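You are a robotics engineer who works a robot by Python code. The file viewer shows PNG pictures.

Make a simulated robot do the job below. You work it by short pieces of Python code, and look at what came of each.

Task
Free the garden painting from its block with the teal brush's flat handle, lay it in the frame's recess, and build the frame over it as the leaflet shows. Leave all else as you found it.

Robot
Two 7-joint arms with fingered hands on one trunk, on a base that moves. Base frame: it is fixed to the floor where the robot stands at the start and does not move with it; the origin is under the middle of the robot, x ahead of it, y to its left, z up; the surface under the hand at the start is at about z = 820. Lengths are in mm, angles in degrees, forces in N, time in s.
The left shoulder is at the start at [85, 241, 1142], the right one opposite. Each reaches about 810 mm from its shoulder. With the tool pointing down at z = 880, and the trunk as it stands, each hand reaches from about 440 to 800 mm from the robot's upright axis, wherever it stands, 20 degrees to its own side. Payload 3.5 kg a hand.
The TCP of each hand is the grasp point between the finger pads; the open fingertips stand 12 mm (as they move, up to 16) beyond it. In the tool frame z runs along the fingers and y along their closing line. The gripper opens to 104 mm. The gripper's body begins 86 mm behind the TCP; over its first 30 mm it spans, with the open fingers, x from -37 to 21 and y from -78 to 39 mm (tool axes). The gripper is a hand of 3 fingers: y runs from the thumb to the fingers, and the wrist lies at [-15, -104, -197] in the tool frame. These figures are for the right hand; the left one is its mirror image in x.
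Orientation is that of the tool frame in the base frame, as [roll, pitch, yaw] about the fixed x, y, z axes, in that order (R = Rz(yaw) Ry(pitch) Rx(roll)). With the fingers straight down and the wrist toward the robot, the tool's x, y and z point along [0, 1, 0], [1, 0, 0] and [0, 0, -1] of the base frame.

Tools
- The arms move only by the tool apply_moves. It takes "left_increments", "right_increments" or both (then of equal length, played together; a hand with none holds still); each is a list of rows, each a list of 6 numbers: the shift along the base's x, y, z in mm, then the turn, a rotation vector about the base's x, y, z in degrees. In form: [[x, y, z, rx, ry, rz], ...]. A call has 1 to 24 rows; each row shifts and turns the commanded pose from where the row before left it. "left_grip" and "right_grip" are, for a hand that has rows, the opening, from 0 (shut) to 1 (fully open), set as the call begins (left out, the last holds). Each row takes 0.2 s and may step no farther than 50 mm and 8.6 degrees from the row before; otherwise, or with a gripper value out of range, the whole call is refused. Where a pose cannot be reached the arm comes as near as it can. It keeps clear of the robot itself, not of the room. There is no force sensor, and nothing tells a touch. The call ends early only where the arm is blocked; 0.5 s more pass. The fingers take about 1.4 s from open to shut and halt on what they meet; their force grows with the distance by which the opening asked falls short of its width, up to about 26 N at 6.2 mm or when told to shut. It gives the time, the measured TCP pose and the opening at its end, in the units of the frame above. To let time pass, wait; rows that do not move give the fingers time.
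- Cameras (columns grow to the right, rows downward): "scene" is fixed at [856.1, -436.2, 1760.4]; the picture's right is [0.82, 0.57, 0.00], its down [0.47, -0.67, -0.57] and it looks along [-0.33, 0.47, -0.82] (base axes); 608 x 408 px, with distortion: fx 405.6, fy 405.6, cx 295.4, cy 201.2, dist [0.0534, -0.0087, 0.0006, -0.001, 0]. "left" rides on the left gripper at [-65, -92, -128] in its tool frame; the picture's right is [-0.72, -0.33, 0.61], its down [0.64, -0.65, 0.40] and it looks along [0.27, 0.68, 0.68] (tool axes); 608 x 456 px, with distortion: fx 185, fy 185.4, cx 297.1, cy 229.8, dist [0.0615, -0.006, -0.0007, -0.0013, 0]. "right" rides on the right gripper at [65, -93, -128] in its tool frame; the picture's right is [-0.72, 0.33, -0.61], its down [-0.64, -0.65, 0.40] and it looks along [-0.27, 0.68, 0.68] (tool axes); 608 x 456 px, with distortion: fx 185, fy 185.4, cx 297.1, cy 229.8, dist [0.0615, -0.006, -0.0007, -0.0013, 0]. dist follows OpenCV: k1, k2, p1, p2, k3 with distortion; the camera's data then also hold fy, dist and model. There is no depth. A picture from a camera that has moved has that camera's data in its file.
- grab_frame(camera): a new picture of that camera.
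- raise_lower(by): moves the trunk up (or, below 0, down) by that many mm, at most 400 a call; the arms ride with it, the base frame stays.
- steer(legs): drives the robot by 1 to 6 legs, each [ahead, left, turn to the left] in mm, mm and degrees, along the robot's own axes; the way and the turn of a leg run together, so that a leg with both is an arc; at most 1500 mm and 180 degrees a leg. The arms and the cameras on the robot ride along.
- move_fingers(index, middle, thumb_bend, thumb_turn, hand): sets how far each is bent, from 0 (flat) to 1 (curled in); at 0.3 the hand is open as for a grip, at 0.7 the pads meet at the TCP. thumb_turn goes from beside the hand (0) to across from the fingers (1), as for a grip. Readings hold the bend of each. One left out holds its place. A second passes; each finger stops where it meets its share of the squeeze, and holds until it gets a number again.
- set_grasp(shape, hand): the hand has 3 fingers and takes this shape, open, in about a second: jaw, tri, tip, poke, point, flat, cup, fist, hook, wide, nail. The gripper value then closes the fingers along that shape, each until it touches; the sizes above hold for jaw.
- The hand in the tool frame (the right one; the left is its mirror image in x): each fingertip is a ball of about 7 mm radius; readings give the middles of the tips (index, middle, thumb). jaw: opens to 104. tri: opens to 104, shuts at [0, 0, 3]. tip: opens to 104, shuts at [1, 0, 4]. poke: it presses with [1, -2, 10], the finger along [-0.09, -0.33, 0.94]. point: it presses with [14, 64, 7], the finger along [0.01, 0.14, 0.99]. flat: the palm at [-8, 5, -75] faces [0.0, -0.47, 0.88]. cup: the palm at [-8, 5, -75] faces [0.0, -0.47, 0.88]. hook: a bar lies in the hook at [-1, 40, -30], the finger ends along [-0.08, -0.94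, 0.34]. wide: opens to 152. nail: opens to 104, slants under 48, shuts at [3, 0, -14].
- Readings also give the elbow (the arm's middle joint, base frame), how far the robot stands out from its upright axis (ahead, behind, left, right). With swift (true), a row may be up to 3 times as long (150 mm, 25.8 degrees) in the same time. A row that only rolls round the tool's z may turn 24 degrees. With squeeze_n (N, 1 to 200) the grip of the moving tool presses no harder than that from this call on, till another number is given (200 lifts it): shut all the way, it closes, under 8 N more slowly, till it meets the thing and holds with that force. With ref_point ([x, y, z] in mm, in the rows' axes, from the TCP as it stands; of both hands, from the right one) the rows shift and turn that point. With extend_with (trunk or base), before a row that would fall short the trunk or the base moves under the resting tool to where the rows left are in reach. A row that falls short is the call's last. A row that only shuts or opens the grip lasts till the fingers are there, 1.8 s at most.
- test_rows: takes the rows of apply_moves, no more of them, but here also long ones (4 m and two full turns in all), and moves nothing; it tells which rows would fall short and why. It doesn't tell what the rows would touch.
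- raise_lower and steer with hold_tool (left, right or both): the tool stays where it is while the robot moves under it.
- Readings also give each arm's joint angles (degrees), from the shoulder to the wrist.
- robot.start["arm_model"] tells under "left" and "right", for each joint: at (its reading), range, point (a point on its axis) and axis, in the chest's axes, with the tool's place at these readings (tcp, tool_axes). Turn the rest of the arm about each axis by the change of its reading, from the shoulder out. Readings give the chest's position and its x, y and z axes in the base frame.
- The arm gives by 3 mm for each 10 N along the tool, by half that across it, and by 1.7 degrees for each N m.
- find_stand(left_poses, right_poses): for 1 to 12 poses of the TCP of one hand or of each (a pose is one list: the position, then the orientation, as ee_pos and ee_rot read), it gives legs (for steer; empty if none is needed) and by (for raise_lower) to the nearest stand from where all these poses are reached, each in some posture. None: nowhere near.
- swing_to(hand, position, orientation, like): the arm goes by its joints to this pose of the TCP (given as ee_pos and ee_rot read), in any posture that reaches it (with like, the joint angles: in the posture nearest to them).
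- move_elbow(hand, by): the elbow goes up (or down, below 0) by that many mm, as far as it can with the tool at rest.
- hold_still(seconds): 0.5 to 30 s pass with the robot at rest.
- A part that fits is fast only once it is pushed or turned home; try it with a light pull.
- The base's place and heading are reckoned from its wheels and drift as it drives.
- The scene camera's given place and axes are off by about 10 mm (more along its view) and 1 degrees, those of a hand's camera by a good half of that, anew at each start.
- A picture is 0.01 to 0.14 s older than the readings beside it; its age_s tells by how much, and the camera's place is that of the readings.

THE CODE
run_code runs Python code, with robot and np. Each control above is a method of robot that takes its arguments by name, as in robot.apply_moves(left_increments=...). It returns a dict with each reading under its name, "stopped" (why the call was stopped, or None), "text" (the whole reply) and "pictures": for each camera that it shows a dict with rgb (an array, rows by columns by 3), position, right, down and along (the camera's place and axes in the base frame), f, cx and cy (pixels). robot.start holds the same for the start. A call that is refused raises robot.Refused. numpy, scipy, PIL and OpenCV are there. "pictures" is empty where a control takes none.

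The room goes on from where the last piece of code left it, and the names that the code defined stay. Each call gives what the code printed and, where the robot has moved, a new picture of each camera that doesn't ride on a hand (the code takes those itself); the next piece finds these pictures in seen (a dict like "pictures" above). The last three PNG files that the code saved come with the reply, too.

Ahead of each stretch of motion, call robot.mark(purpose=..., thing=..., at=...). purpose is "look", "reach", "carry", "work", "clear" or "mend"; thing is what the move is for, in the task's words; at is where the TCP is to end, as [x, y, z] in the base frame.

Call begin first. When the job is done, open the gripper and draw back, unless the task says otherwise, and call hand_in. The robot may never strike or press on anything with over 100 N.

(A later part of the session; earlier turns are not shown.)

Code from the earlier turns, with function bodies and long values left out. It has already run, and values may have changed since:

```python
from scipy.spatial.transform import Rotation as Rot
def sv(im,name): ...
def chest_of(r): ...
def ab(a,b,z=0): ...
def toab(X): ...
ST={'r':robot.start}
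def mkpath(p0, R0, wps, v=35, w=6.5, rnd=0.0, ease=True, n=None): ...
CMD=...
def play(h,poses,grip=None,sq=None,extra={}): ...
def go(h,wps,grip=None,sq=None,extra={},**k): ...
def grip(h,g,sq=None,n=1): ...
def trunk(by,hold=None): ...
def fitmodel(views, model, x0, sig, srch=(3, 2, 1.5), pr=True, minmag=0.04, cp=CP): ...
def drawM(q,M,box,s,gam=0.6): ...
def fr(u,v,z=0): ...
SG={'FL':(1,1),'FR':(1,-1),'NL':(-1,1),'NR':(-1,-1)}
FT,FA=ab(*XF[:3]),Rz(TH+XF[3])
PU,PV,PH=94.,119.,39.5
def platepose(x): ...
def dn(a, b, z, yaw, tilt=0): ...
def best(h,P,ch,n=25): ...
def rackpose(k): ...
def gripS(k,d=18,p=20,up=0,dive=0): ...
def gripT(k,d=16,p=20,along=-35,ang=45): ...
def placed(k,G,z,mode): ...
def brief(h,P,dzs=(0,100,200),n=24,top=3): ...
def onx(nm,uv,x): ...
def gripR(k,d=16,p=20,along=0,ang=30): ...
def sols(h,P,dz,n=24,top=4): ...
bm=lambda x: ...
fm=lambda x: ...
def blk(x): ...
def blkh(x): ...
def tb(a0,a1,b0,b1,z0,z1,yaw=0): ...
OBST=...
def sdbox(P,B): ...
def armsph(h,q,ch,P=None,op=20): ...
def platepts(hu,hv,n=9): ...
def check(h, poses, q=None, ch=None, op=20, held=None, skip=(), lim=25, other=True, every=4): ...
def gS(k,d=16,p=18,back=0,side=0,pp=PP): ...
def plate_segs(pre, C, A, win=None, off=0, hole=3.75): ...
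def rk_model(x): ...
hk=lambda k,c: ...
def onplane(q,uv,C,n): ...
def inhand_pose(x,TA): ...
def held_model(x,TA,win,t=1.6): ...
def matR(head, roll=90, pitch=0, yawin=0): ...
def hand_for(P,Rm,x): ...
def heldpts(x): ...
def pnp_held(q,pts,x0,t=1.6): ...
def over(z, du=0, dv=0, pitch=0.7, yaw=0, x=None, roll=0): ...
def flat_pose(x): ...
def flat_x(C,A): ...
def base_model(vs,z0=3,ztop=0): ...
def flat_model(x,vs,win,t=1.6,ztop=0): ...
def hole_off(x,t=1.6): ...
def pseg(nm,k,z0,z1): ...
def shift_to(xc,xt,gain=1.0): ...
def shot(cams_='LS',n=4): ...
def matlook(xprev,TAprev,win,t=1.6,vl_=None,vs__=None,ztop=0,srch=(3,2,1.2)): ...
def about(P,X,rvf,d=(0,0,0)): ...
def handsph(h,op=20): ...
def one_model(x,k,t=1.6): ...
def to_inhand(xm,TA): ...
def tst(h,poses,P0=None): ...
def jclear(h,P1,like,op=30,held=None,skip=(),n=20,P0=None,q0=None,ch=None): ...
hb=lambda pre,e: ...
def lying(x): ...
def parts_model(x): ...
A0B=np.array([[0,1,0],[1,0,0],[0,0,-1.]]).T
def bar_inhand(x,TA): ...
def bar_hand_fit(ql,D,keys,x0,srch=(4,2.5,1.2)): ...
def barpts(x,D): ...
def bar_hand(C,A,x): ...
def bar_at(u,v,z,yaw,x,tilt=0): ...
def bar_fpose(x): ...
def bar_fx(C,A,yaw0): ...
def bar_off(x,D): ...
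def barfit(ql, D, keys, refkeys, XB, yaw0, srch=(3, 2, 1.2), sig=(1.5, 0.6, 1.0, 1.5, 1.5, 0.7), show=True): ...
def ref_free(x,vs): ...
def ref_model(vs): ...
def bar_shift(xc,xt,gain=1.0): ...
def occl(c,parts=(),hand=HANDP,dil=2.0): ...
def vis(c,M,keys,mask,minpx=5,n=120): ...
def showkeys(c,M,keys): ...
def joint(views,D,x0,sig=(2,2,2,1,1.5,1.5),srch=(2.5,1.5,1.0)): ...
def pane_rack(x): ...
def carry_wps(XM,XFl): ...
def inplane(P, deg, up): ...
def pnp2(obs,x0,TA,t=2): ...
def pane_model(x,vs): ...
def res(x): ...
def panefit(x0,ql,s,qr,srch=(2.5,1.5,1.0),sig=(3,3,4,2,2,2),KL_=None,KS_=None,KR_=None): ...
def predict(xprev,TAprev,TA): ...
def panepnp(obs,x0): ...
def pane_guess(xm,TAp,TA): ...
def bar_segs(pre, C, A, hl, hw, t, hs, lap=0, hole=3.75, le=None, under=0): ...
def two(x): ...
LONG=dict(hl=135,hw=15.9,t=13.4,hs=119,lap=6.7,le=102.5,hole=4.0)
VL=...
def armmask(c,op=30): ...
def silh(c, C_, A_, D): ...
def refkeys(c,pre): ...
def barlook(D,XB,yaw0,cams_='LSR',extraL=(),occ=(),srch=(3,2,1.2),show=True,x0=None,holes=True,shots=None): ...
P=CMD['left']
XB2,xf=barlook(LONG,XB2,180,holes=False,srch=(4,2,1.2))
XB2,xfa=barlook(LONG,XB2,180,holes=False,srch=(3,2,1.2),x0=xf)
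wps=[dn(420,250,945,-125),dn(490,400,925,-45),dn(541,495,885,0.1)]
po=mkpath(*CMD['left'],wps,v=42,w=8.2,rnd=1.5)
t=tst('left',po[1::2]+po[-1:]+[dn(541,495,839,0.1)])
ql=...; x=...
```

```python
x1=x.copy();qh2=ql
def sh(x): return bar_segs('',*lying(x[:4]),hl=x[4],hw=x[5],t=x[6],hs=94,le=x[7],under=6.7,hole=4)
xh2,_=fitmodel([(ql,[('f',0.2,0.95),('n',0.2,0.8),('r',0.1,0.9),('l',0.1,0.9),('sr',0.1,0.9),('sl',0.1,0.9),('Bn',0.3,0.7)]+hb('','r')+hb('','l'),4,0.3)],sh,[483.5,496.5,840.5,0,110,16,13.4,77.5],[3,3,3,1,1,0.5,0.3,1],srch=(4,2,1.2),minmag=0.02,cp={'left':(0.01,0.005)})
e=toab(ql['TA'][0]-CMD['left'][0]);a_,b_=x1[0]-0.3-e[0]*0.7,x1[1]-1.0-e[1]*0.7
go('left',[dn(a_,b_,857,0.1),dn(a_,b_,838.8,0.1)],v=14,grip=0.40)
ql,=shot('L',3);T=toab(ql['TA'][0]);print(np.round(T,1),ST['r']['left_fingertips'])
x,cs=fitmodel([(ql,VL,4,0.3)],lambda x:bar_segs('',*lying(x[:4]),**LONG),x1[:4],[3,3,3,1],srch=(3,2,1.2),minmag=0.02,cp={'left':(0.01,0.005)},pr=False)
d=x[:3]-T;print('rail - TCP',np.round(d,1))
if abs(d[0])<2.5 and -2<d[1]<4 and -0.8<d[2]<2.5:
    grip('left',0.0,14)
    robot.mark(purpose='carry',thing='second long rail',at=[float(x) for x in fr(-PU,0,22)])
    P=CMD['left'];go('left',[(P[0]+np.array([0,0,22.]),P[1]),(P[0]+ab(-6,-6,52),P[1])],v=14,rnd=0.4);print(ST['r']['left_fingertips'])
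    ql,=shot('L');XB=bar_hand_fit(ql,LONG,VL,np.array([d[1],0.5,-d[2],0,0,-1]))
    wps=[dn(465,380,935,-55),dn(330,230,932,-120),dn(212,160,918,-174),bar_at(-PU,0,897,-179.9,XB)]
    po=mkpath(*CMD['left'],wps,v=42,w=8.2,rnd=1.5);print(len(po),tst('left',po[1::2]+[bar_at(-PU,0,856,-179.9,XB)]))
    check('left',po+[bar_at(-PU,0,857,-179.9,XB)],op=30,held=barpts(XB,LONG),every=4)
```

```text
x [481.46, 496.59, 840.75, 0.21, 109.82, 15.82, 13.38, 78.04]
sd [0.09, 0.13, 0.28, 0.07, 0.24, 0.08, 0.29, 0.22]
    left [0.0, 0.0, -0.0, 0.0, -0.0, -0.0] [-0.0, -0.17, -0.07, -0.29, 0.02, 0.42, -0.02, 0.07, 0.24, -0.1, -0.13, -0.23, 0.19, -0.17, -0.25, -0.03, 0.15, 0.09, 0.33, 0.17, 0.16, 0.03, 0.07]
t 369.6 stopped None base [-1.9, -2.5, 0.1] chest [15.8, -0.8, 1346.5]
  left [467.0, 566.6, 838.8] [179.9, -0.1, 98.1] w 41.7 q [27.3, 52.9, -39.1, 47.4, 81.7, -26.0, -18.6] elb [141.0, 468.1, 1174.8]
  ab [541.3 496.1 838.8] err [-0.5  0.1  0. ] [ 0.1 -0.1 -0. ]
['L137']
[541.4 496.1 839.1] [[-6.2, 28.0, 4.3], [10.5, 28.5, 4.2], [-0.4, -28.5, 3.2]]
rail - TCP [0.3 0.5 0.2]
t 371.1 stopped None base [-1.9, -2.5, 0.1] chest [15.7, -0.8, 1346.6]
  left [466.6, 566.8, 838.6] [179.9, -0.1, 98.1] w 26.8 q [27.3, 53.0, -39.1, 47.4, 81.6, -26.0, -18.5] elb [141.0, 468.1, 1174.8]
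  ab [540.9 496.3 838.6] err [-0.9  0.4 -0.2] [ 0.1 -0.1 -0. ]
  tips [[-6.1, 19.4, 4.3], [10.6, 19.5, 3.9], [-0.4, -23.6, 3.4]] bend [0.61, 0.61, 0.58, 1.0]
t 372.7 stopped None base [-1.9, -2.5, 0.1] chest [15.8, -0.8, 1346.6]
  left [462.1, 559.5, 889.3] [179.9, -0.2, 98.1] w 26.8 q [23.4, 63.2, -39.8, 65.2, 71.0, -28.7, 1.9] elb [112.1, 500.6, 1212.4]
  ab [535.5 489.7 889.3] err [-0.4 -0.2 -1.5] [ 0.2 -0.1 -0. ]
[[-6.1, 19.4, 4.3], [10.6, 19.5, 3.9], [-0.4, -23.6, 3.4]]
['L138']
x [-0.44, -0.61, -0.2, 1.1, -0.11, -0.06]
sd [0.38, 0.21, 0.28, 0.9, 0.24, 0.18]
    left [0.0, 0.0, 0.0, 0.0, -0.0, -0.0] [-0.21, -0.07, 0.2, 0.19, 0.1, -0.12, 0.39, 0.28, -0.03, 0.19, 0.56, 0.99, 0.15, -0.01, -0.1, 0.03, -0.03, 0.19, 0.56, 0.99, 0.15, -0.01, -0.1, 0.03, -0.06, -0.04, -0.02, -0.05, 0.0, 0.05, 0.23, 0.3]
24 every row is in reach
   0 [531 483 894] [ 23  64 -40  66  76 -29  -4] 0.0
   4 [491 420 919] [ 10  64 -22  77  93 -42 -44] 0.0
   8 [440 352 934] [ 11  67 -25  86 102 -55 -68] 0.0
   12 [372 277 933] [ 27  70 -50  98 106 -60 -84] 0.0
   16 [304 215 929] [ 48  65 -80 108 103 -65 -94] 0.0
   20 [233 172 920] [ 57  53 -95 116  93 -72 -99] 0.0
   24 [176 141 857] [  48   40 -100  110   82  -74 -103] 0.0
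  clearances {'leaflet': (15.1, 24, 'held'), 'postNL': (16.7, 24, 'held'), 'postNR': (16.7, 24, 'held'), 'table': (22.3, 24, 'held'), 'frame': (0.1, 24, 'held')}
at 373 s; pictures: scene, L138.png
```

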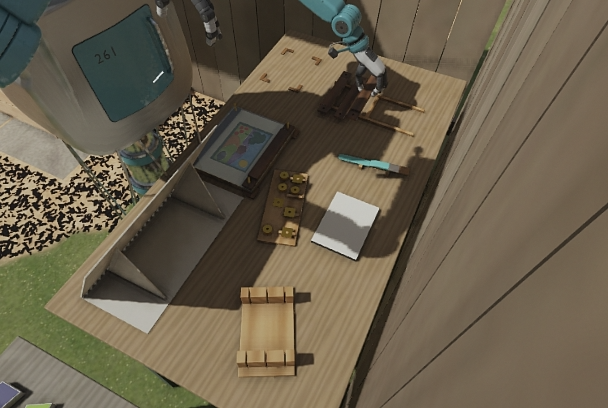

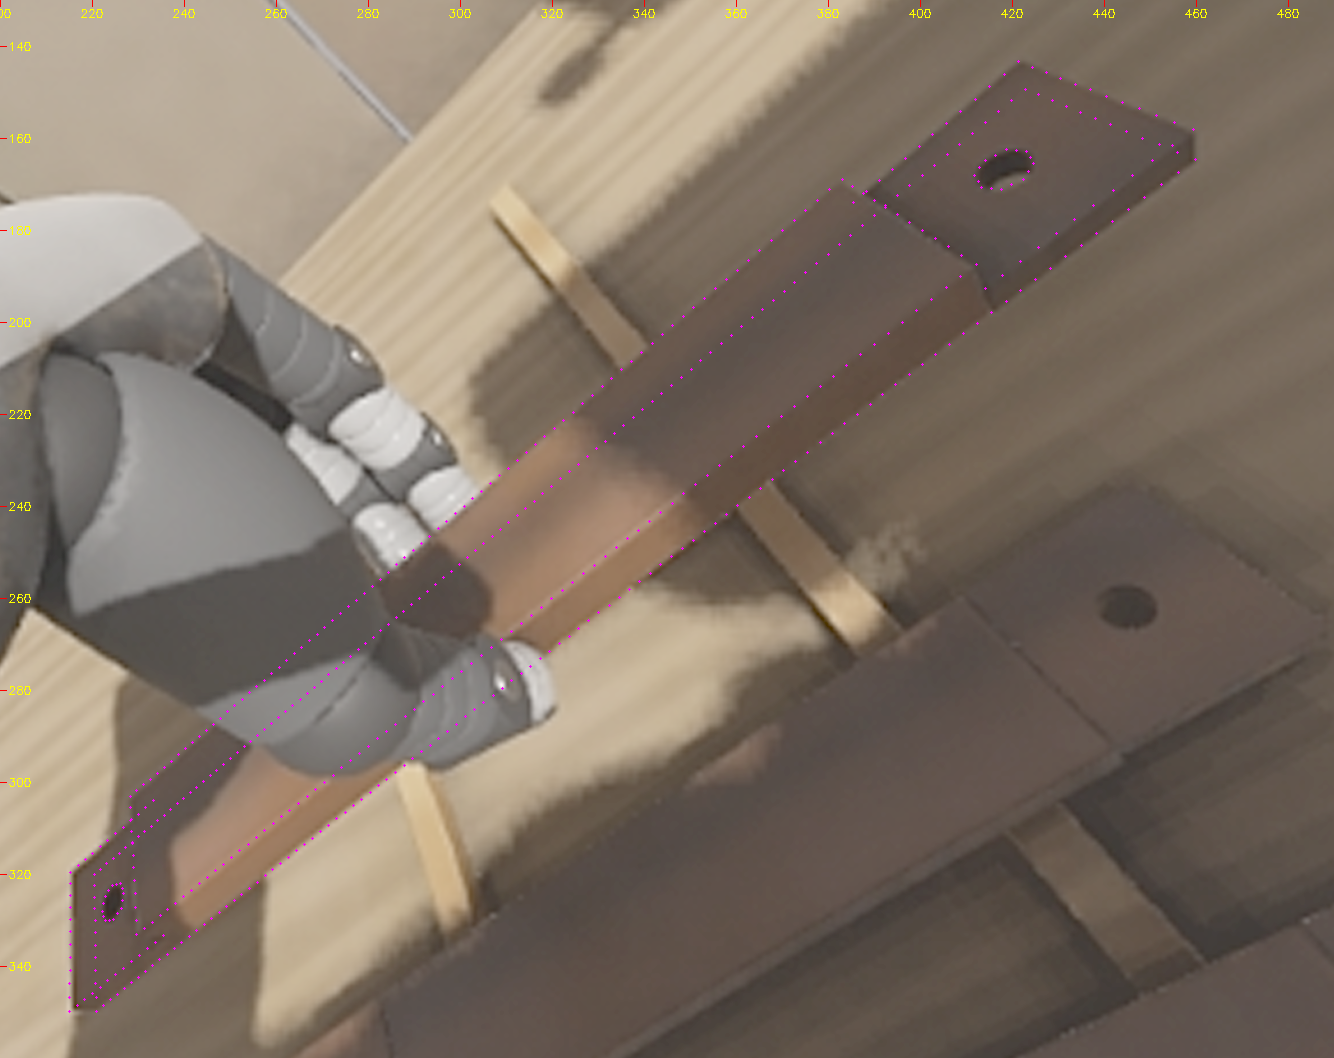

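```python
play('left',po);print(ST['r']['left_fingertips'])
FARM=bar_segs('',*bar_fpose([PU+0.8,-0.9,856.3,180,0,0]),**LONG)
ST['postfrom']=11
def refkeys(c,pre):
    pf=ST.get('pf',{k:11 for k in SG})
    return ['wL','wN','wF','wR']+([k for P_ in SG for k in pseg(pre,P_,pf[P_],38)] if c['cam']!='scene' else [])
ST['pf']={'FL':19,'FR':19,'NL':12,'NR':12}
XB2,xf=barlook(LONG,XB,180)
```

```text
t 378.0 stopped None base [-1.9, -2.5, 0.1] chest [15.9, 0.0, 1345.6]
  left [153.0, 163.2, 896.8] [178.9, -0.2, -81.4] w 26.5 q [27.0, 40.9, -69.2, 118.1, 74.1, -95.9, -101.4] elb [147.1, 419.7, 1127.6]
  ab [174.2 140.3 896.8] err [-1.7 -0.7 -0. ] [-0.09 -0.    0.11]
[[-6.1, 19.4, 4.3], [10.6, 19.5, 3.9], [-1.1, -23.5, 3.6]]
['L139', 'S79', 'R40']
pose [-94.63, -1.72, 897.46, 182.04, -0.05, 0.1]
holes - posts (u,v,gap) {'NL': [-4.8, -1.8, 11.6], 'NR': [3.6, -1.6, 11.4]}
in hand [-0.82, -0.47, -0.09, 1.13, -0.22, -1.7]
at 378 s; pictures: scene, L139.png
```

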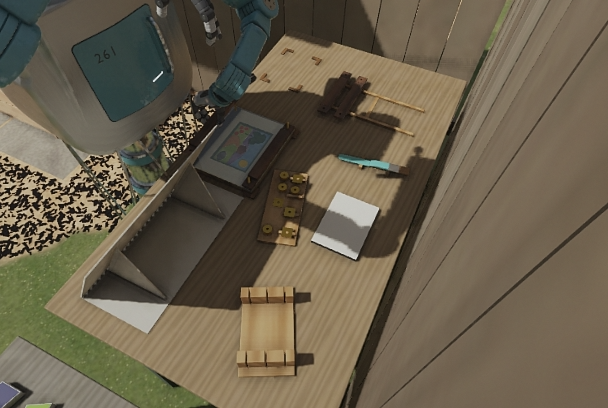

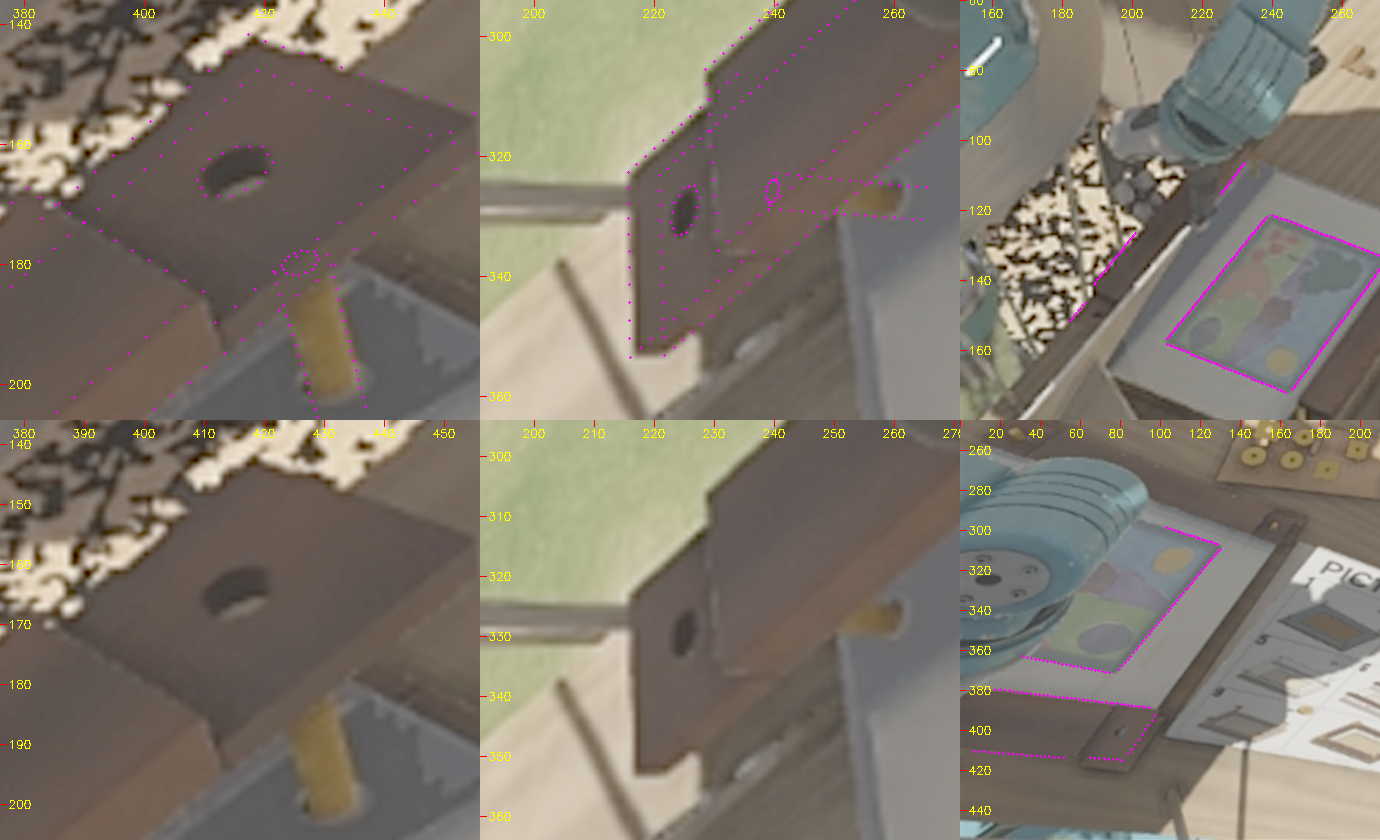

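```python
XB=XB2;go('left',[bar_shift(xf,[-PU,0,888.8,180,0,0.1])],v=4);print(ST['r']['left_fingertips'])
XB,xf=barlook(LONG,XB,180)
```

```text
t 379.2 stopped None base [-1.9, -2.5, 0.1] chest [15.9, -0.1, 1345.5]
  left [154.1, 165.9, 890.0] [178.8, -0.1, -83.6] w 26.0 q [27.1, 40.2, -70.3, 116.4, 73.2, -96.1, -103.9] elb [146.8, 415.0, 1123.5]
  ab [175.7 142.8 890. ] err [-0.9  0.1  1.9] [ 0.06  0.1  -0.05]
[[-6.5, 19.1, 3.8], [10.6, 19.5, 3.9], [-1.1, -23.5, 3.6]]
['L140', 'S80', 'R41']
pose [-93.64, 0.09, 889.06, 178.66, 0.32, -0.61]
holes - posts (u,v,gap) {'NL': [3.0, -0.0, 2.4], 'NR': [-2.6, 0.0, 3.7]}
in hand [-0.76, -0.84, -0.0, 0.56, 0.17, -0.58]
at 379 s; pictures: scene, L140.png
```

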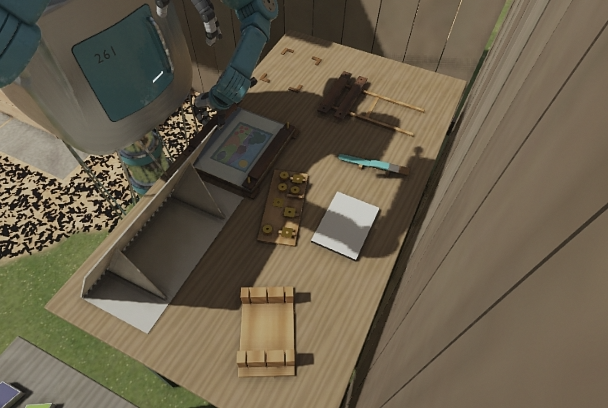

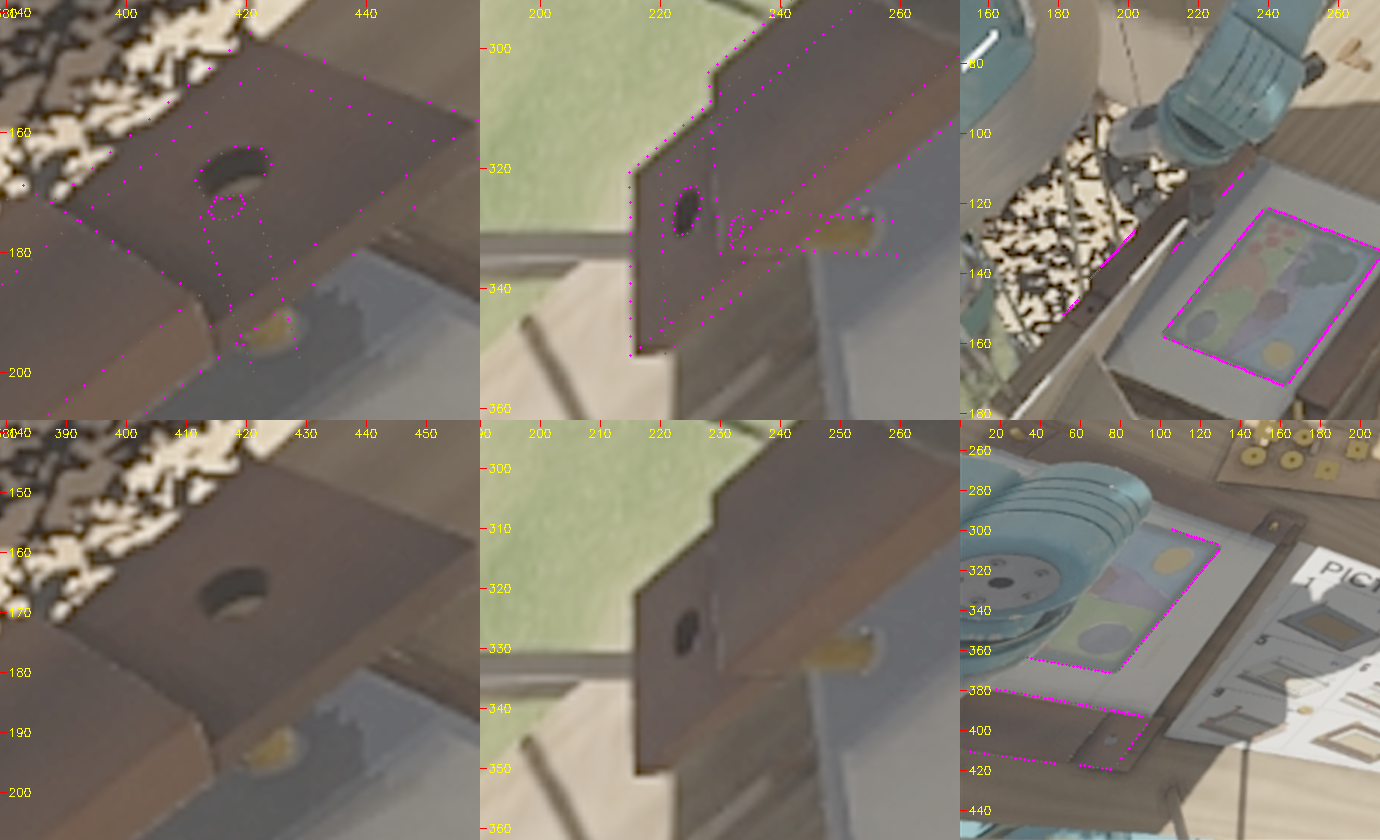

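```python
print(ST['r']['time'],np.round(xf,2))
play('left',[bar_shift(xf,[-PU,0,888.6,179.85,0.1,xf[5]],g) for g in (0.4,0.8,1.0)]);print(ST['r']['left_fingertips'])
XB,xf=barlook(LONG,XB,180)
```

```text
379.2 [-9.3640e+01  9.0000e-02  8.8906e+02  1.7866e+02  3.2000e-01 -6.1000e-01]
t 380.3 stopped None base [-1.9, -2.5, 0.1] chest [15.9, -0.1, 1345.6]
  left [154.5, 165.3, 889.3] [179.0, -0.2, -82.5] w 26.0 q [26.9, 40.5, -69.9, 116.3, 73.4, -95.6, -103.6] elb [150.7, 416.4, 1122.1]
  ab [176.  142.2 889.3] err [-0.2 -0.5  1.6] [-0.25 -0.1  -0.14]
[[-6.5, 19.1, 3.8], [10.6, 19.5, 3.9], [-1.1, -23.5, 3.6]]
['L141', 'S81', 'R42']
pose [-92.96, 0.38, 888.83, 179.5, 0.25, -0.31]
holes - posts (u,v,gap) {'NL': [2.0, 0.3, 2.3], 'NR': [-0.1, 0.3, 3.4]}
in hand [-0.6, -0.83, -0.08, 0.72, 0.07, -0.48]
at 380 s; pictures: scene, L141.png
```

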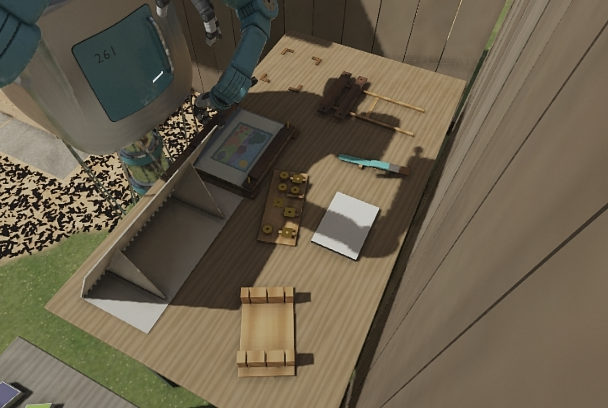

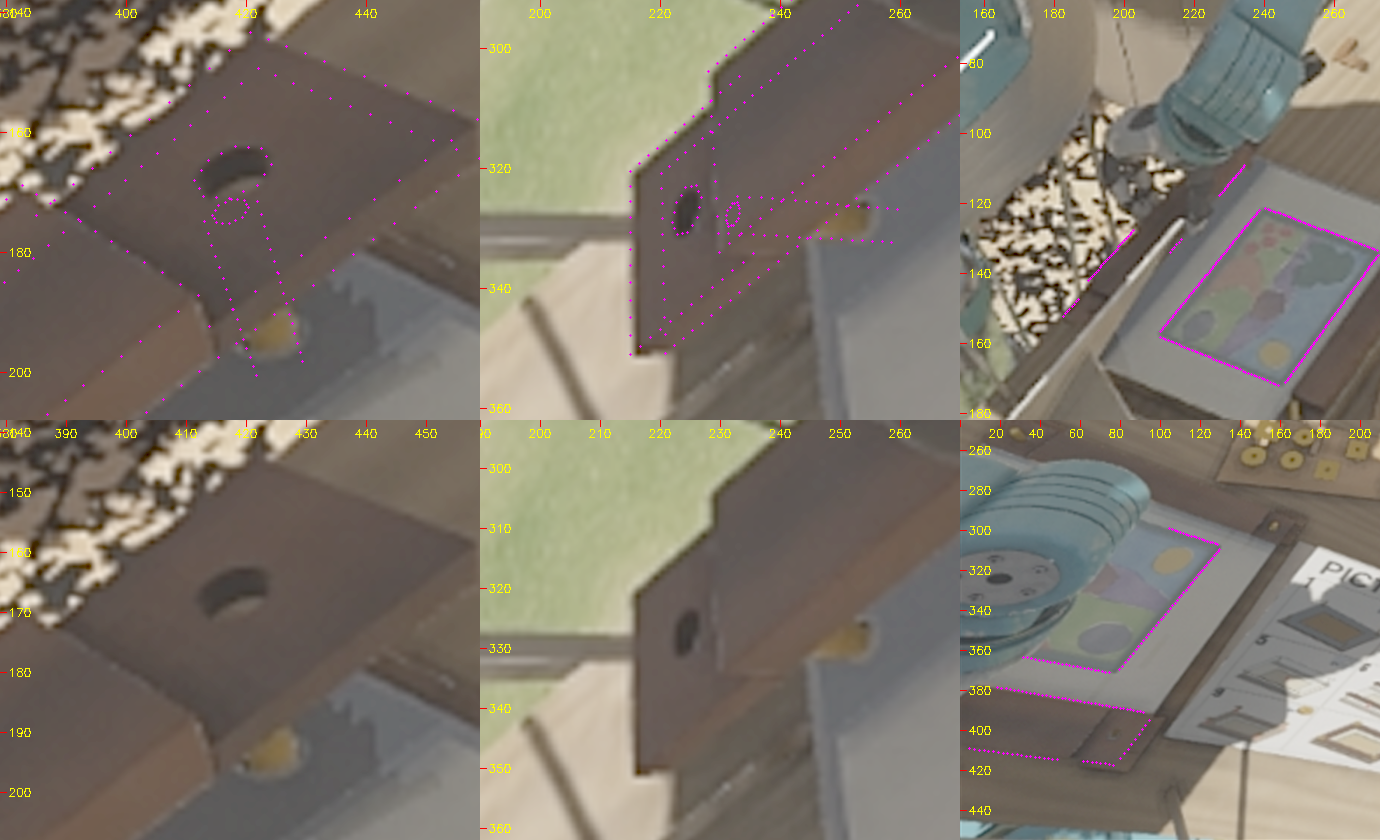

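```python
Pn=bar_shift(xf,[-PU+0.1,0.1,888.0,179.95,0.05,xf[5]])
play('left',[Pn]+[(Pn[0]+[0,0,-z],Pn[1]) for z in (2,5,8.5)]);print(ST['r']['left_fingertips'])
XB2,xf=barlook(LONG,XB,180)
```

```text
t 381.4 stopped None base [-1.9, -2.5, 0.1] chest [15.9, -0.1, 1345.5]
  left [153.2, 165.0, 878.1] [178.6, 0.3, -82.1] w 26.0 q [26.4, 39.9, -70.5, 114.5, 72.6, -94.8, -104.1] elb [146.2, 416.7, 1120.6]
  ab [174.7 142.1 878.1] err [-0.5 -0.3 -0.3] [ 0.04  0.29 -0.19]
[[-6.5, 19.1, 3.8], [10.6, 19.5, 3.9], [-1.1, -23.5, 3.6]]
['L142', 'S82', 'R43']
pose [-94.85, 0.42, 879.23, 180.08, -0.04, -0.37]
holes - posts (u,v,gap) {'NL': [-1.1, 0.4, -6.7], 'NR': [-0.8, 0.4, -6.9]}
in hand [-0.79, -0.62, 0.01, 0.97, 0.18, -0.51]
at 381 s; pictures: scene, L142.png
```

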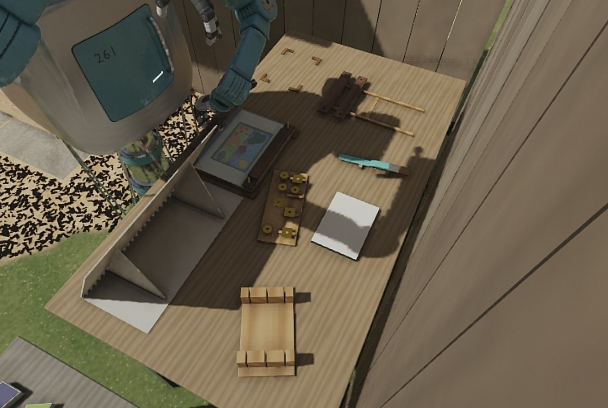

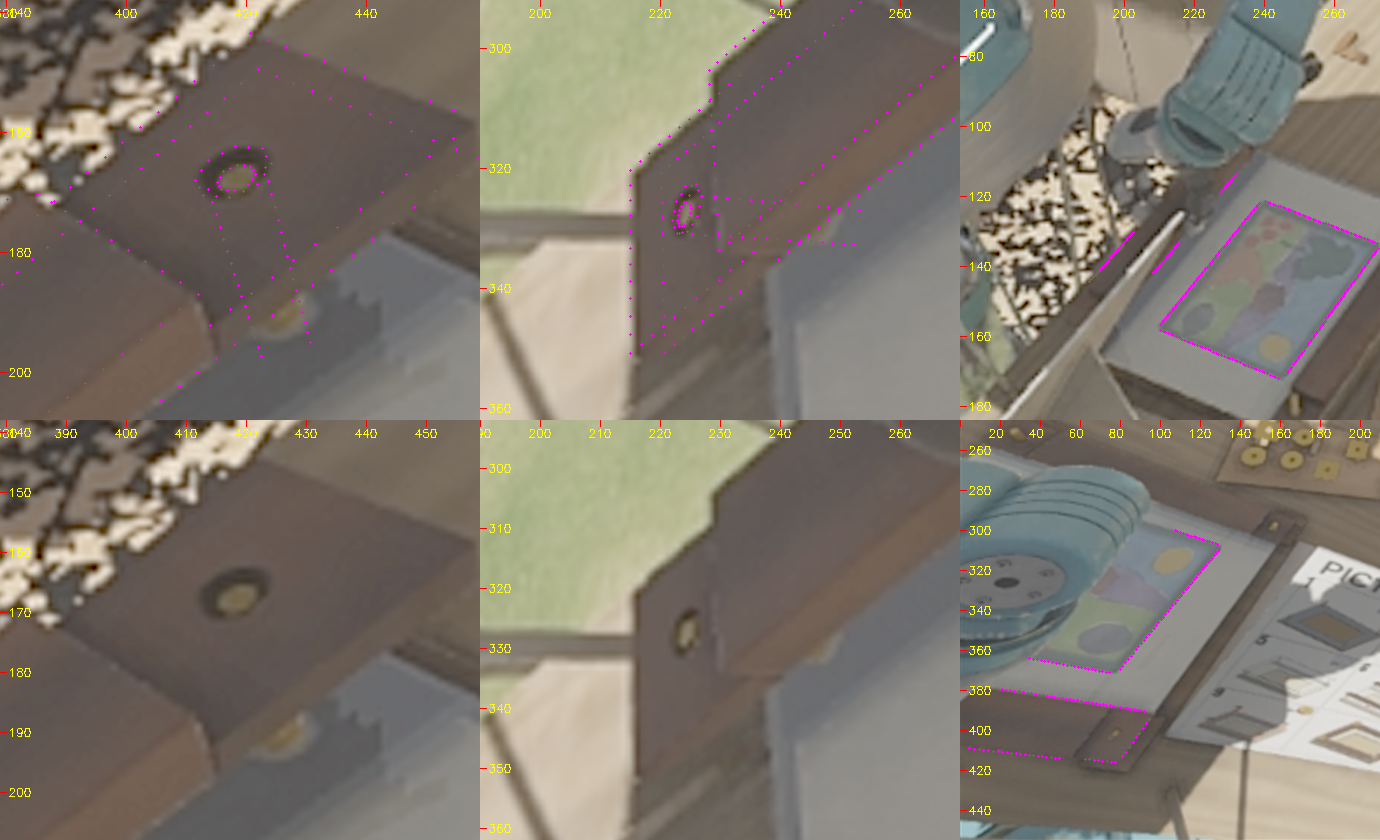

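```python
P=CMD['left'];go('left',[(P[0]+FA@np.array([0.1,-0.2,-23.0]),P[1])],v=5);print(ST['r']['left_fingertips'])
ST['pf']={k:19 for k in SG}
XB2,xf=barlook(LONG,XB2,180,holes=False,srch=(4,2,1.2))
if xf[2]<858.5 and abs(xf[4])<0.8:
    robot.mark(purpose='clear',thing='second long rail',at=[float(x) for x in fr(-PU,0,70)])
    grip('left',0.40)
    XB2,xfb=barlook(LONG,XB2,180,holes=False,srch=(3,2,1.2),x0=xf)
```

```text
t 383.0 stopped None base [-1.9, -2.5, 0.1] chest [15.9, -0.1, 1345.6]
  left [154.2, 164.3, 855.9] [178.7, 0.3, -82.1] w 25.7 q [25.5, 38.6, -71.5, 109.9, 70.8, -92.6, -107.1] elb [142.2, 410.9, 1116.2]
  ab [175.6 141.2 855.9] err [ 0.2 -0.9  0.5] [ 0.04  0.19 -0.19]
[[-6.5, 19.1, 3.8], [10.6, 19.5, 3.9], [-1.1, -23.5, 3.6]]
['L143', 'S83', 'R44']
pose [-94.15, -0.39, 856.58, 180.03, -0.39, -0.71]
holes - posts (u,v,gap) {'NL': [-0.4, -0.3, -28.6], 'NR': [-0.3, -0.3, -30.2]}
in hand [-0.73, -0.59, 0.43, 0.67, -0.12, -0.48]
t 384.5 stopped None base [-1.9, -2.5, 0.1] chest [15.7, -0.2, 1345.5]
  left [154.2, 164.2, 855.9] [178.8, 0.2, -82.1] w 44.3 q [25.5, 38.6, -71.6, 110.0, 70.6, -92.6, -107.0] elb [142.2, 410.9, 1116.2]
  ab [175.6 141.1 855.9] err [ 0.2 -1.   0.5] [-0.06  0.09 -0.19]
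  tips [[-6.0, 28.1, 4.1], [11.4, 28.4, 3.7], [0.0, -33.2, 2.6]] bend [0.54, 0.54, 0.52, 1.0]
['L144', 'S84', 'R45']
pose [-95.49, -0.35, 855.06, 179.95, -0.01, -0.17]
holes - posts (u,v,gap) {'NL': [-1.4, -0.3, -30.9], 'NR': [-1.6, -0.3, -31.0]}
in hand [-0.82, 0.66, 1.47, 1.09, 0.22, -0.44]
at 385 s; pictures: scene, L143.png, L144.png
```

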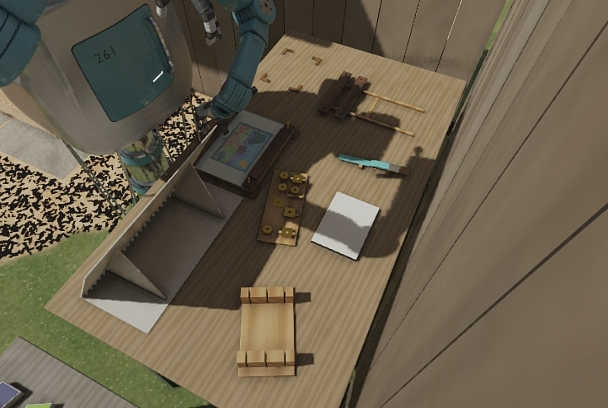

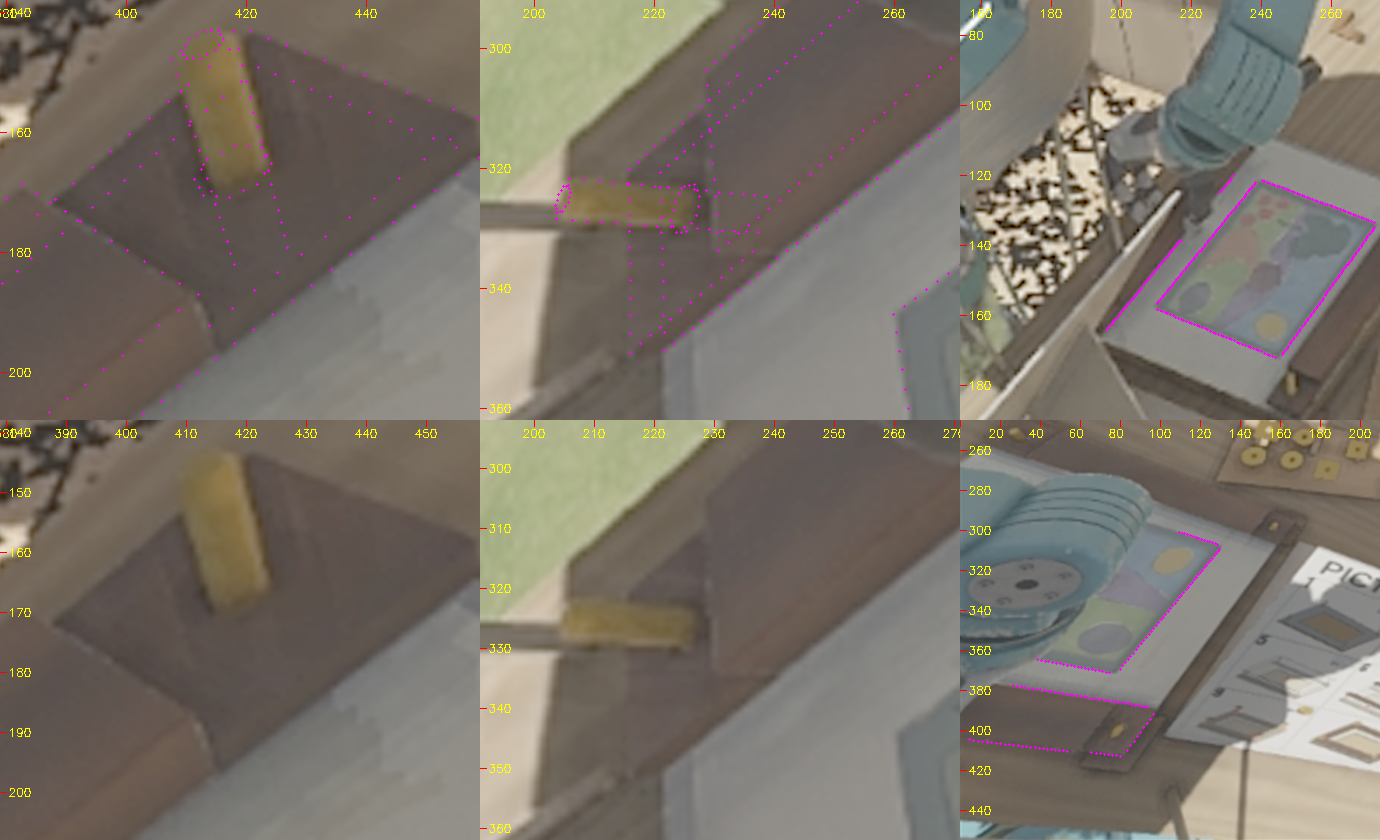

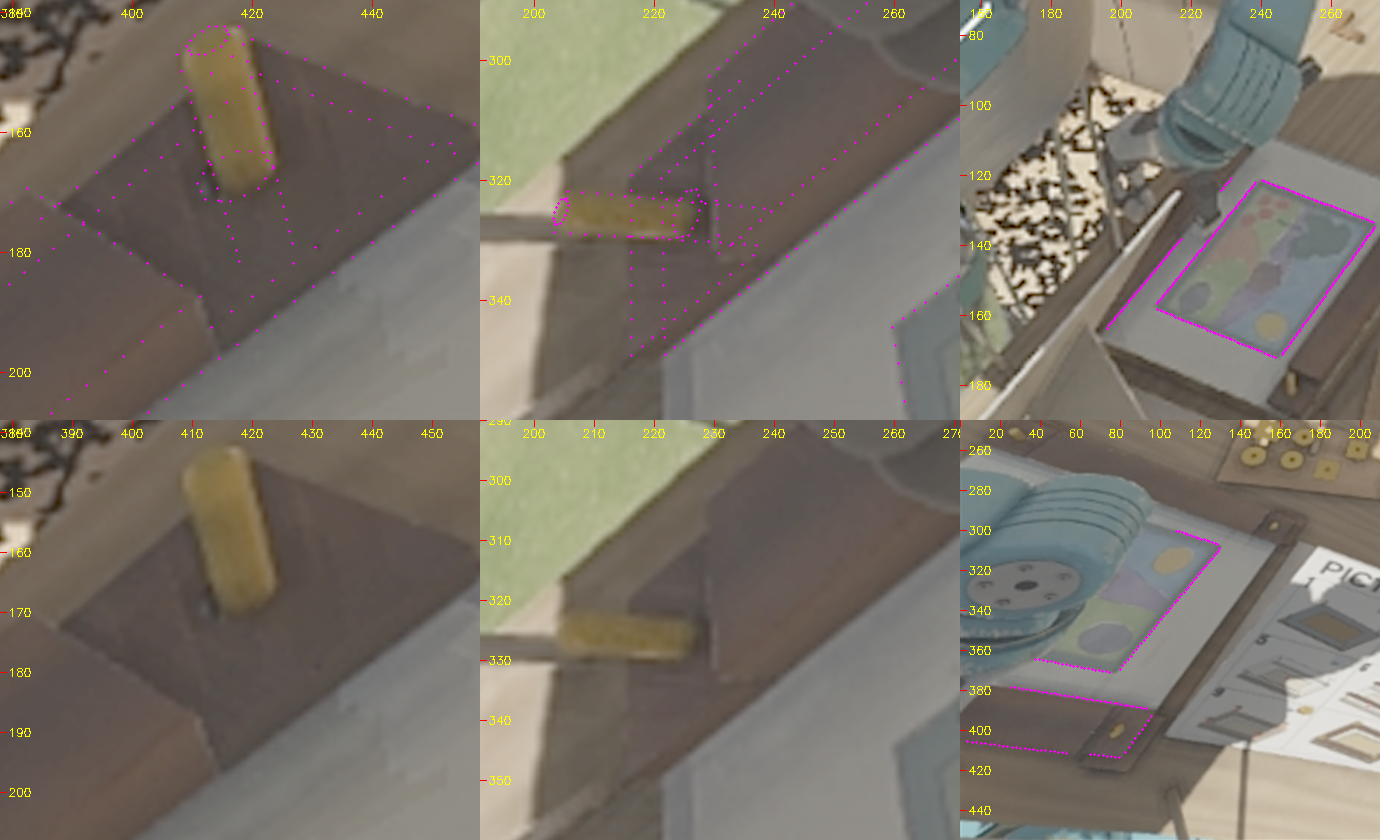

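```python
ql,s,qr=ST['cs'];B=OBST['leaflet']
cor=lambda i,j,k:B[0]+B[1]@(B[2]*np.array([i,j,k]))
print([np.round(toab(cor(i,1,k))) for i in(-1,1) for k in (-1,1)])
Ml={'e%d'%i:(cor(i,1,-1),cor(i,1,1)) for i in (-1,1)};Ml['t']=(cor(-1,1,1),cor(-1,-1,1));Ml['b']=(cor(-1,1,-1),cor(-1,-1,-1))
sv(np.hstack([drawM(qr,Ml,(70,280,260,450),4,0.6)[:680],drawM(s,Ml,(130,110,240,230),5.7,0.6)[:680]]),'c36.png')
sv(drawM(ql,Ml,(0,220,400,456),3.4,0.5),'c37.png')
```

```text
[array([172., -10., 821.]), array([ 317.,  -10., 1086.]), array([179., -10., 817.]), array([ 324.,  -10., 1082.])]
at 385 s; pictures: c36.png, c37.png
```

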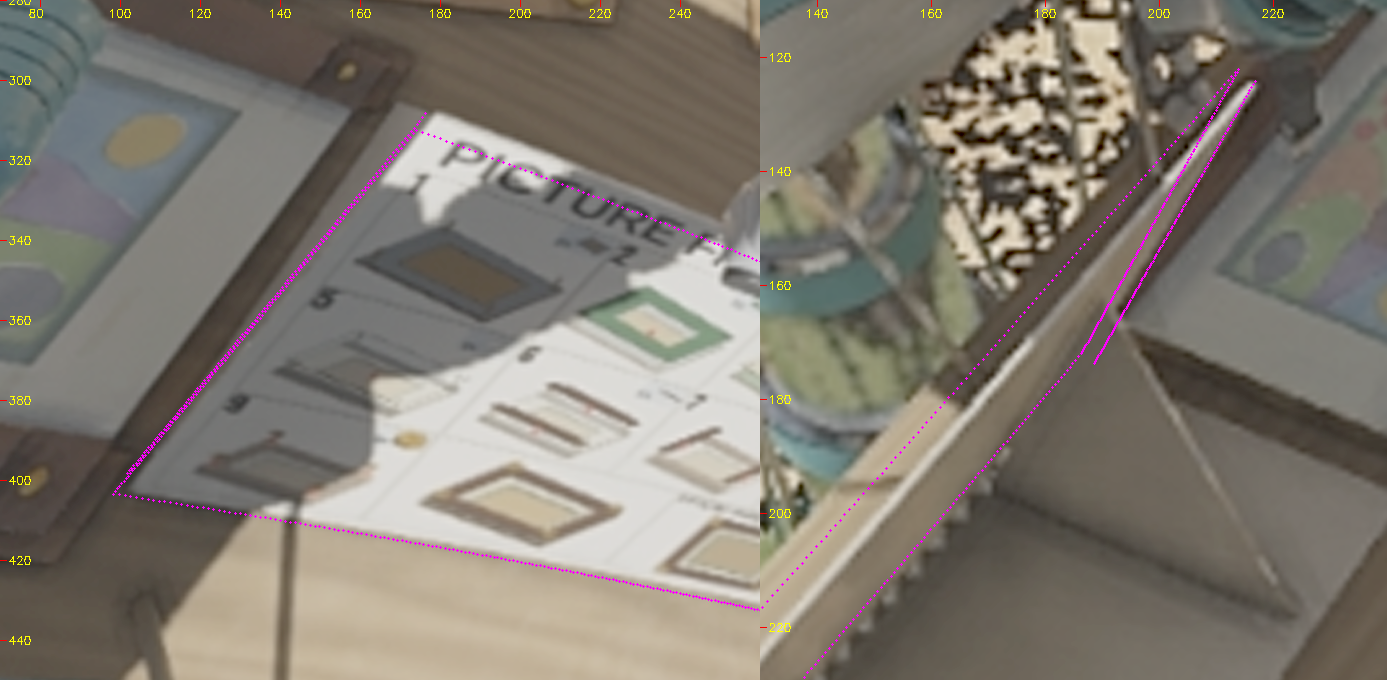

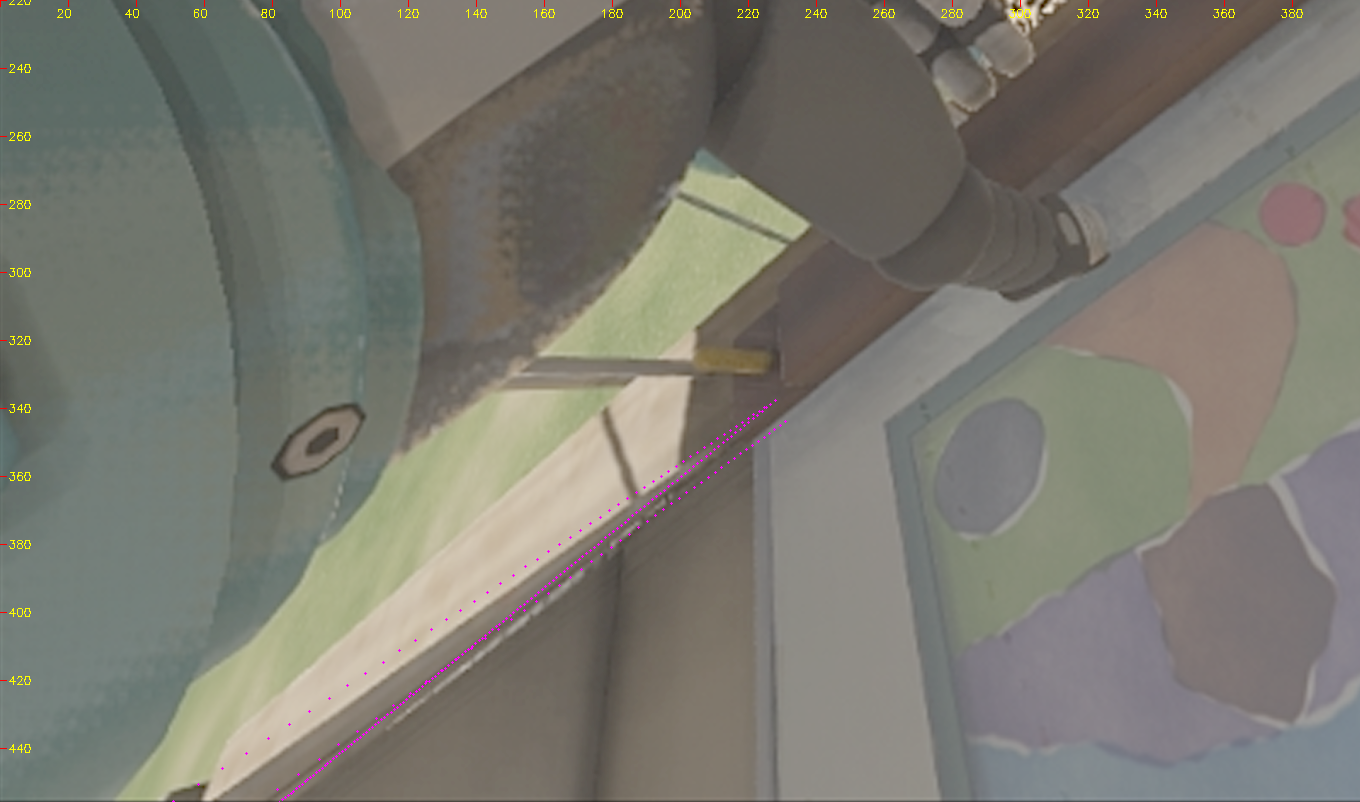

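```python
B=OBST['leaflet'];OBST['leaflet']=(B[0]+B[1][:,0]*3+ab(0,-0.5,0),B[1],np.array([3.5,210,152]))
OBST['frame']=tb(160,381,7,277,819,842)
OBST['railF']=tb(349,382,7,277,842,856.5);OBST['railN']=tb(159,192,7,277,842,856.5)
SHORT=dict(hl=110,hw=15.9,t=13.4,hs=94,le=78,under=6.7,hole=4.0,tb=6.7)
DS={k:v for k,v in SHORT.items() if k!='tb'}
def xb_of(P,xl):
    C_,A_=lying(xl);T,Ah=P;return np.r_[Ah.T@(C_-T),np.degrees(Rot.from_matrix(Ah.T@A_@A0B.T).as_rotvec())]
ch=chest_of(ST['r'])
for shift,tilt in ((0,0),(25,0),(25,5),(35,4)):
    Pk=dn(481.5,496.6+shift,840,0,tilt);xb=xb_of(Pk,xh2);print(shift,tilt,np.round(xb,1))
    check('left',[bar_at(0,-PV,z,-90,xb) for z in (900,885,870,856)],q=[30,45,-60,100,80,-60,-60],op=40,every=3,lim=30,other=False)
for v in (-PV,PV):
    for dz in (200,): sols('left',bar_at(0,v,856,-90,xb),dz,top=3)
```

```text
0 0 [-0.  -0.  -0.7  0.   0.  -0.2]
   0 [271  23 899] [ 27  41 -69 119  47 -52 -17] 0.0
   3 [271  23 855] [ 29  40 -76 110  47 -44 -18] 0.0
  clearances {'leaflet': (-5.4, 1, 'h12'), 'gusset1': (19.7, 0, 'h7'), 'gusset1b': (28.5, 0, 'h11'), 'frame': (2.8, 3, 'h2'), 'table': (24.0, 3, 'h1')}
25 0 [-25.   -0.   -0.7   0.    0.   -0.2]
   0 [296  23 899] [ 30  40 -68 115  52 -52 -20] 0.0
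   3 [296  23 855] [ 32  39 -75 106  52 -43 -22] 0.0
  clearances {'leaflet': (0.3, 0, 'h12'), 'gusset1': (19.8, 0, 'h7'), 'gusset1b': (28.3, 0, 'h11'), 'frame': (2.8, 3, 'h2'), 'table': (24.0, 3, 'h1')}
25 5 [-25.    0.   -0.7   5.    0.   -0.2]
   0 [296  23 899] [ 27  42 -66 114  57 -46 -26] 0.0
   3 [296  23 855] [ 30  41 -74 106  58 -38 -29] 0.0
  clearances {'leaflet': (6.2, 0, 'h12'), 'gusset1': (23.0, 3, 'h7'), 'gusset1b': (29.9, 0, 'h7'), 'frame': (0.3, 3, 'h2'), 'table': (22.5, 3, 'h2')}
35 4 [-35.    0.   -0.8   4.    0.   -0.2]
   0 [306  23 899] [ 29  42 -66 112  58 -47 -26] 0.0
   3 [306  23 855] [ 31  40 -74 104  59 -39 -30] 0.0
  clearances {'leaflet': (10.6, 0, 'h12'), 'gusset1': (22.4, 3, 'h7'), 'gusset1b': (29.9, 0, 'h7'), 'frame': (0.8, 3, 'h2'), 'railF': (25.8, 3, 'h1'), 'table': (23.0, 3, 'h2')}
    200 [23, 37, -63, 102, 60, -45, -37] m42 elb [ 189.  378. 1113.]
    200 [-1, 12, -22, 102, 46, -74, -61] m35 elb [  81.  285. 1047.]
    200 [2, 19, -30, 102, -130, 68, 124] m33 elb [ 100.  313. 1055.]
    200 [-14, 34, 4, 98, 75, -79, -87] m35 elb [  46.  408. 1097.]
    200 [58, 71, -113, 98, -40, 25, 72] m33 elb [ 194.  494. 1267.]
    200 [61, 70, -118, 98, 144, -24, -110] m20 elb [ 198.  492. 1270.]
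at 385 s; pictures: none, as the robot has not moved
```

```python
P=CMD['left']
wps=[(P[0]+[0,0,42.],P[1]),dn(225,165,920,-170),dn(325,250,925,-112),dn(440,430,915,-40),dn(481,526.5,884,0.2,4)]
po=mkpath(*P,wps,v=44,w=8.4,rnd=1.2);t=tst('left',po[1::2]+po[-1:]+[dn(481,526.5,839,0.2,4)]);print(len(po),t)
check('left',po,op=42,every=5)
if t.startswith('every'):
    robot.mark(purpose='reach',thing='first short rail',at=[float(x) for x in ab(481.5,526.6,840)])
    play('left',po)
    ql,=shot('L')
    def lyingfit(ql,D,x0,name=None,srch=(3,2,1.2)):
        DD={k:v for k,v in D.items() if k!='tb'};C_,A_=lying(x0);M=bar_segs('',C_,A_,**DD);hm=occl(ql,[],dil=3)
        K=vis(ql,M,silh(ql,C_,A_,DD)+[('sr',0.1,0.9),('sl',0.1,0.9)],hm,minpx=6)+[k for e in 'rl' for k in hb('',e)*2 if len(vis(ql,M,[k],hm,minpx=0))]
        x,cs=fitmodel([(ql,K,4,0.3)],lambda x:bar_segs('',*lying(x[:4]),**DD),x0[:4],[3,3,3,1],srch=srch,minmag=0.02,cp={'left':(0.01,0.005)},pr=False)
        print('rail',np.round(x,1),'rail - TCP',np.round(x[:3]-toab(ql['TA'][0]),1))
        sv(drawM(cs[0],bar_segs('',*lying(x[:4]),**DD),(180,130,500,400),4.2,0.5),ql['name']+'.png');return x
    x1=lyingfit(ql,SHORT,xh2)
```

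```text
25 every row is in reach
   0 [175 142 874] [  30   41  -76  114   74  -91 -103] 0.0
   5 [265 199 922] [ 52  61 -87 113  98 -68 -97] 0.0
   10 [334 264 924] [ 28  72 -58 104 106 -57 -87] 0.0
   15 [398 364 919] [ -2  73 -23  92 110 -45 -73] 0.0
   20 [454 463 904] [-10  62  -1  80  90 -39 -42] 0.0
   24 [481 526 884] [ -1  68 -22  71  79 -19  -7] 0.0
  clearances {'frame': (21.3, 0, 'h2'), 'railN': (11.0, 0, 'h1')}
t 390.5 stopped None base [-1.9, -2.5, 0.1] chest [16.1, -0.1, 1345.2]
  left [404.8, 587.3, 884.9] [176.1, -0.3, 98.0] w 41.6 q [18.8, 75.2, -54.8, 71.2, 88.5, -9.1, -2.1] elb [79.7, 525.3, 1254.1]
  ab [482.6 525.2 884.9] err [ 1.6 -1.3  0.9] [ 0.3  0.1 -0.2]
['L145']
rail [481.6 496.9 841.1   0. ] rail - TCP [ -0.6 -29.4 -43.2]
at 390 s; pictures: scene, L145.png
```

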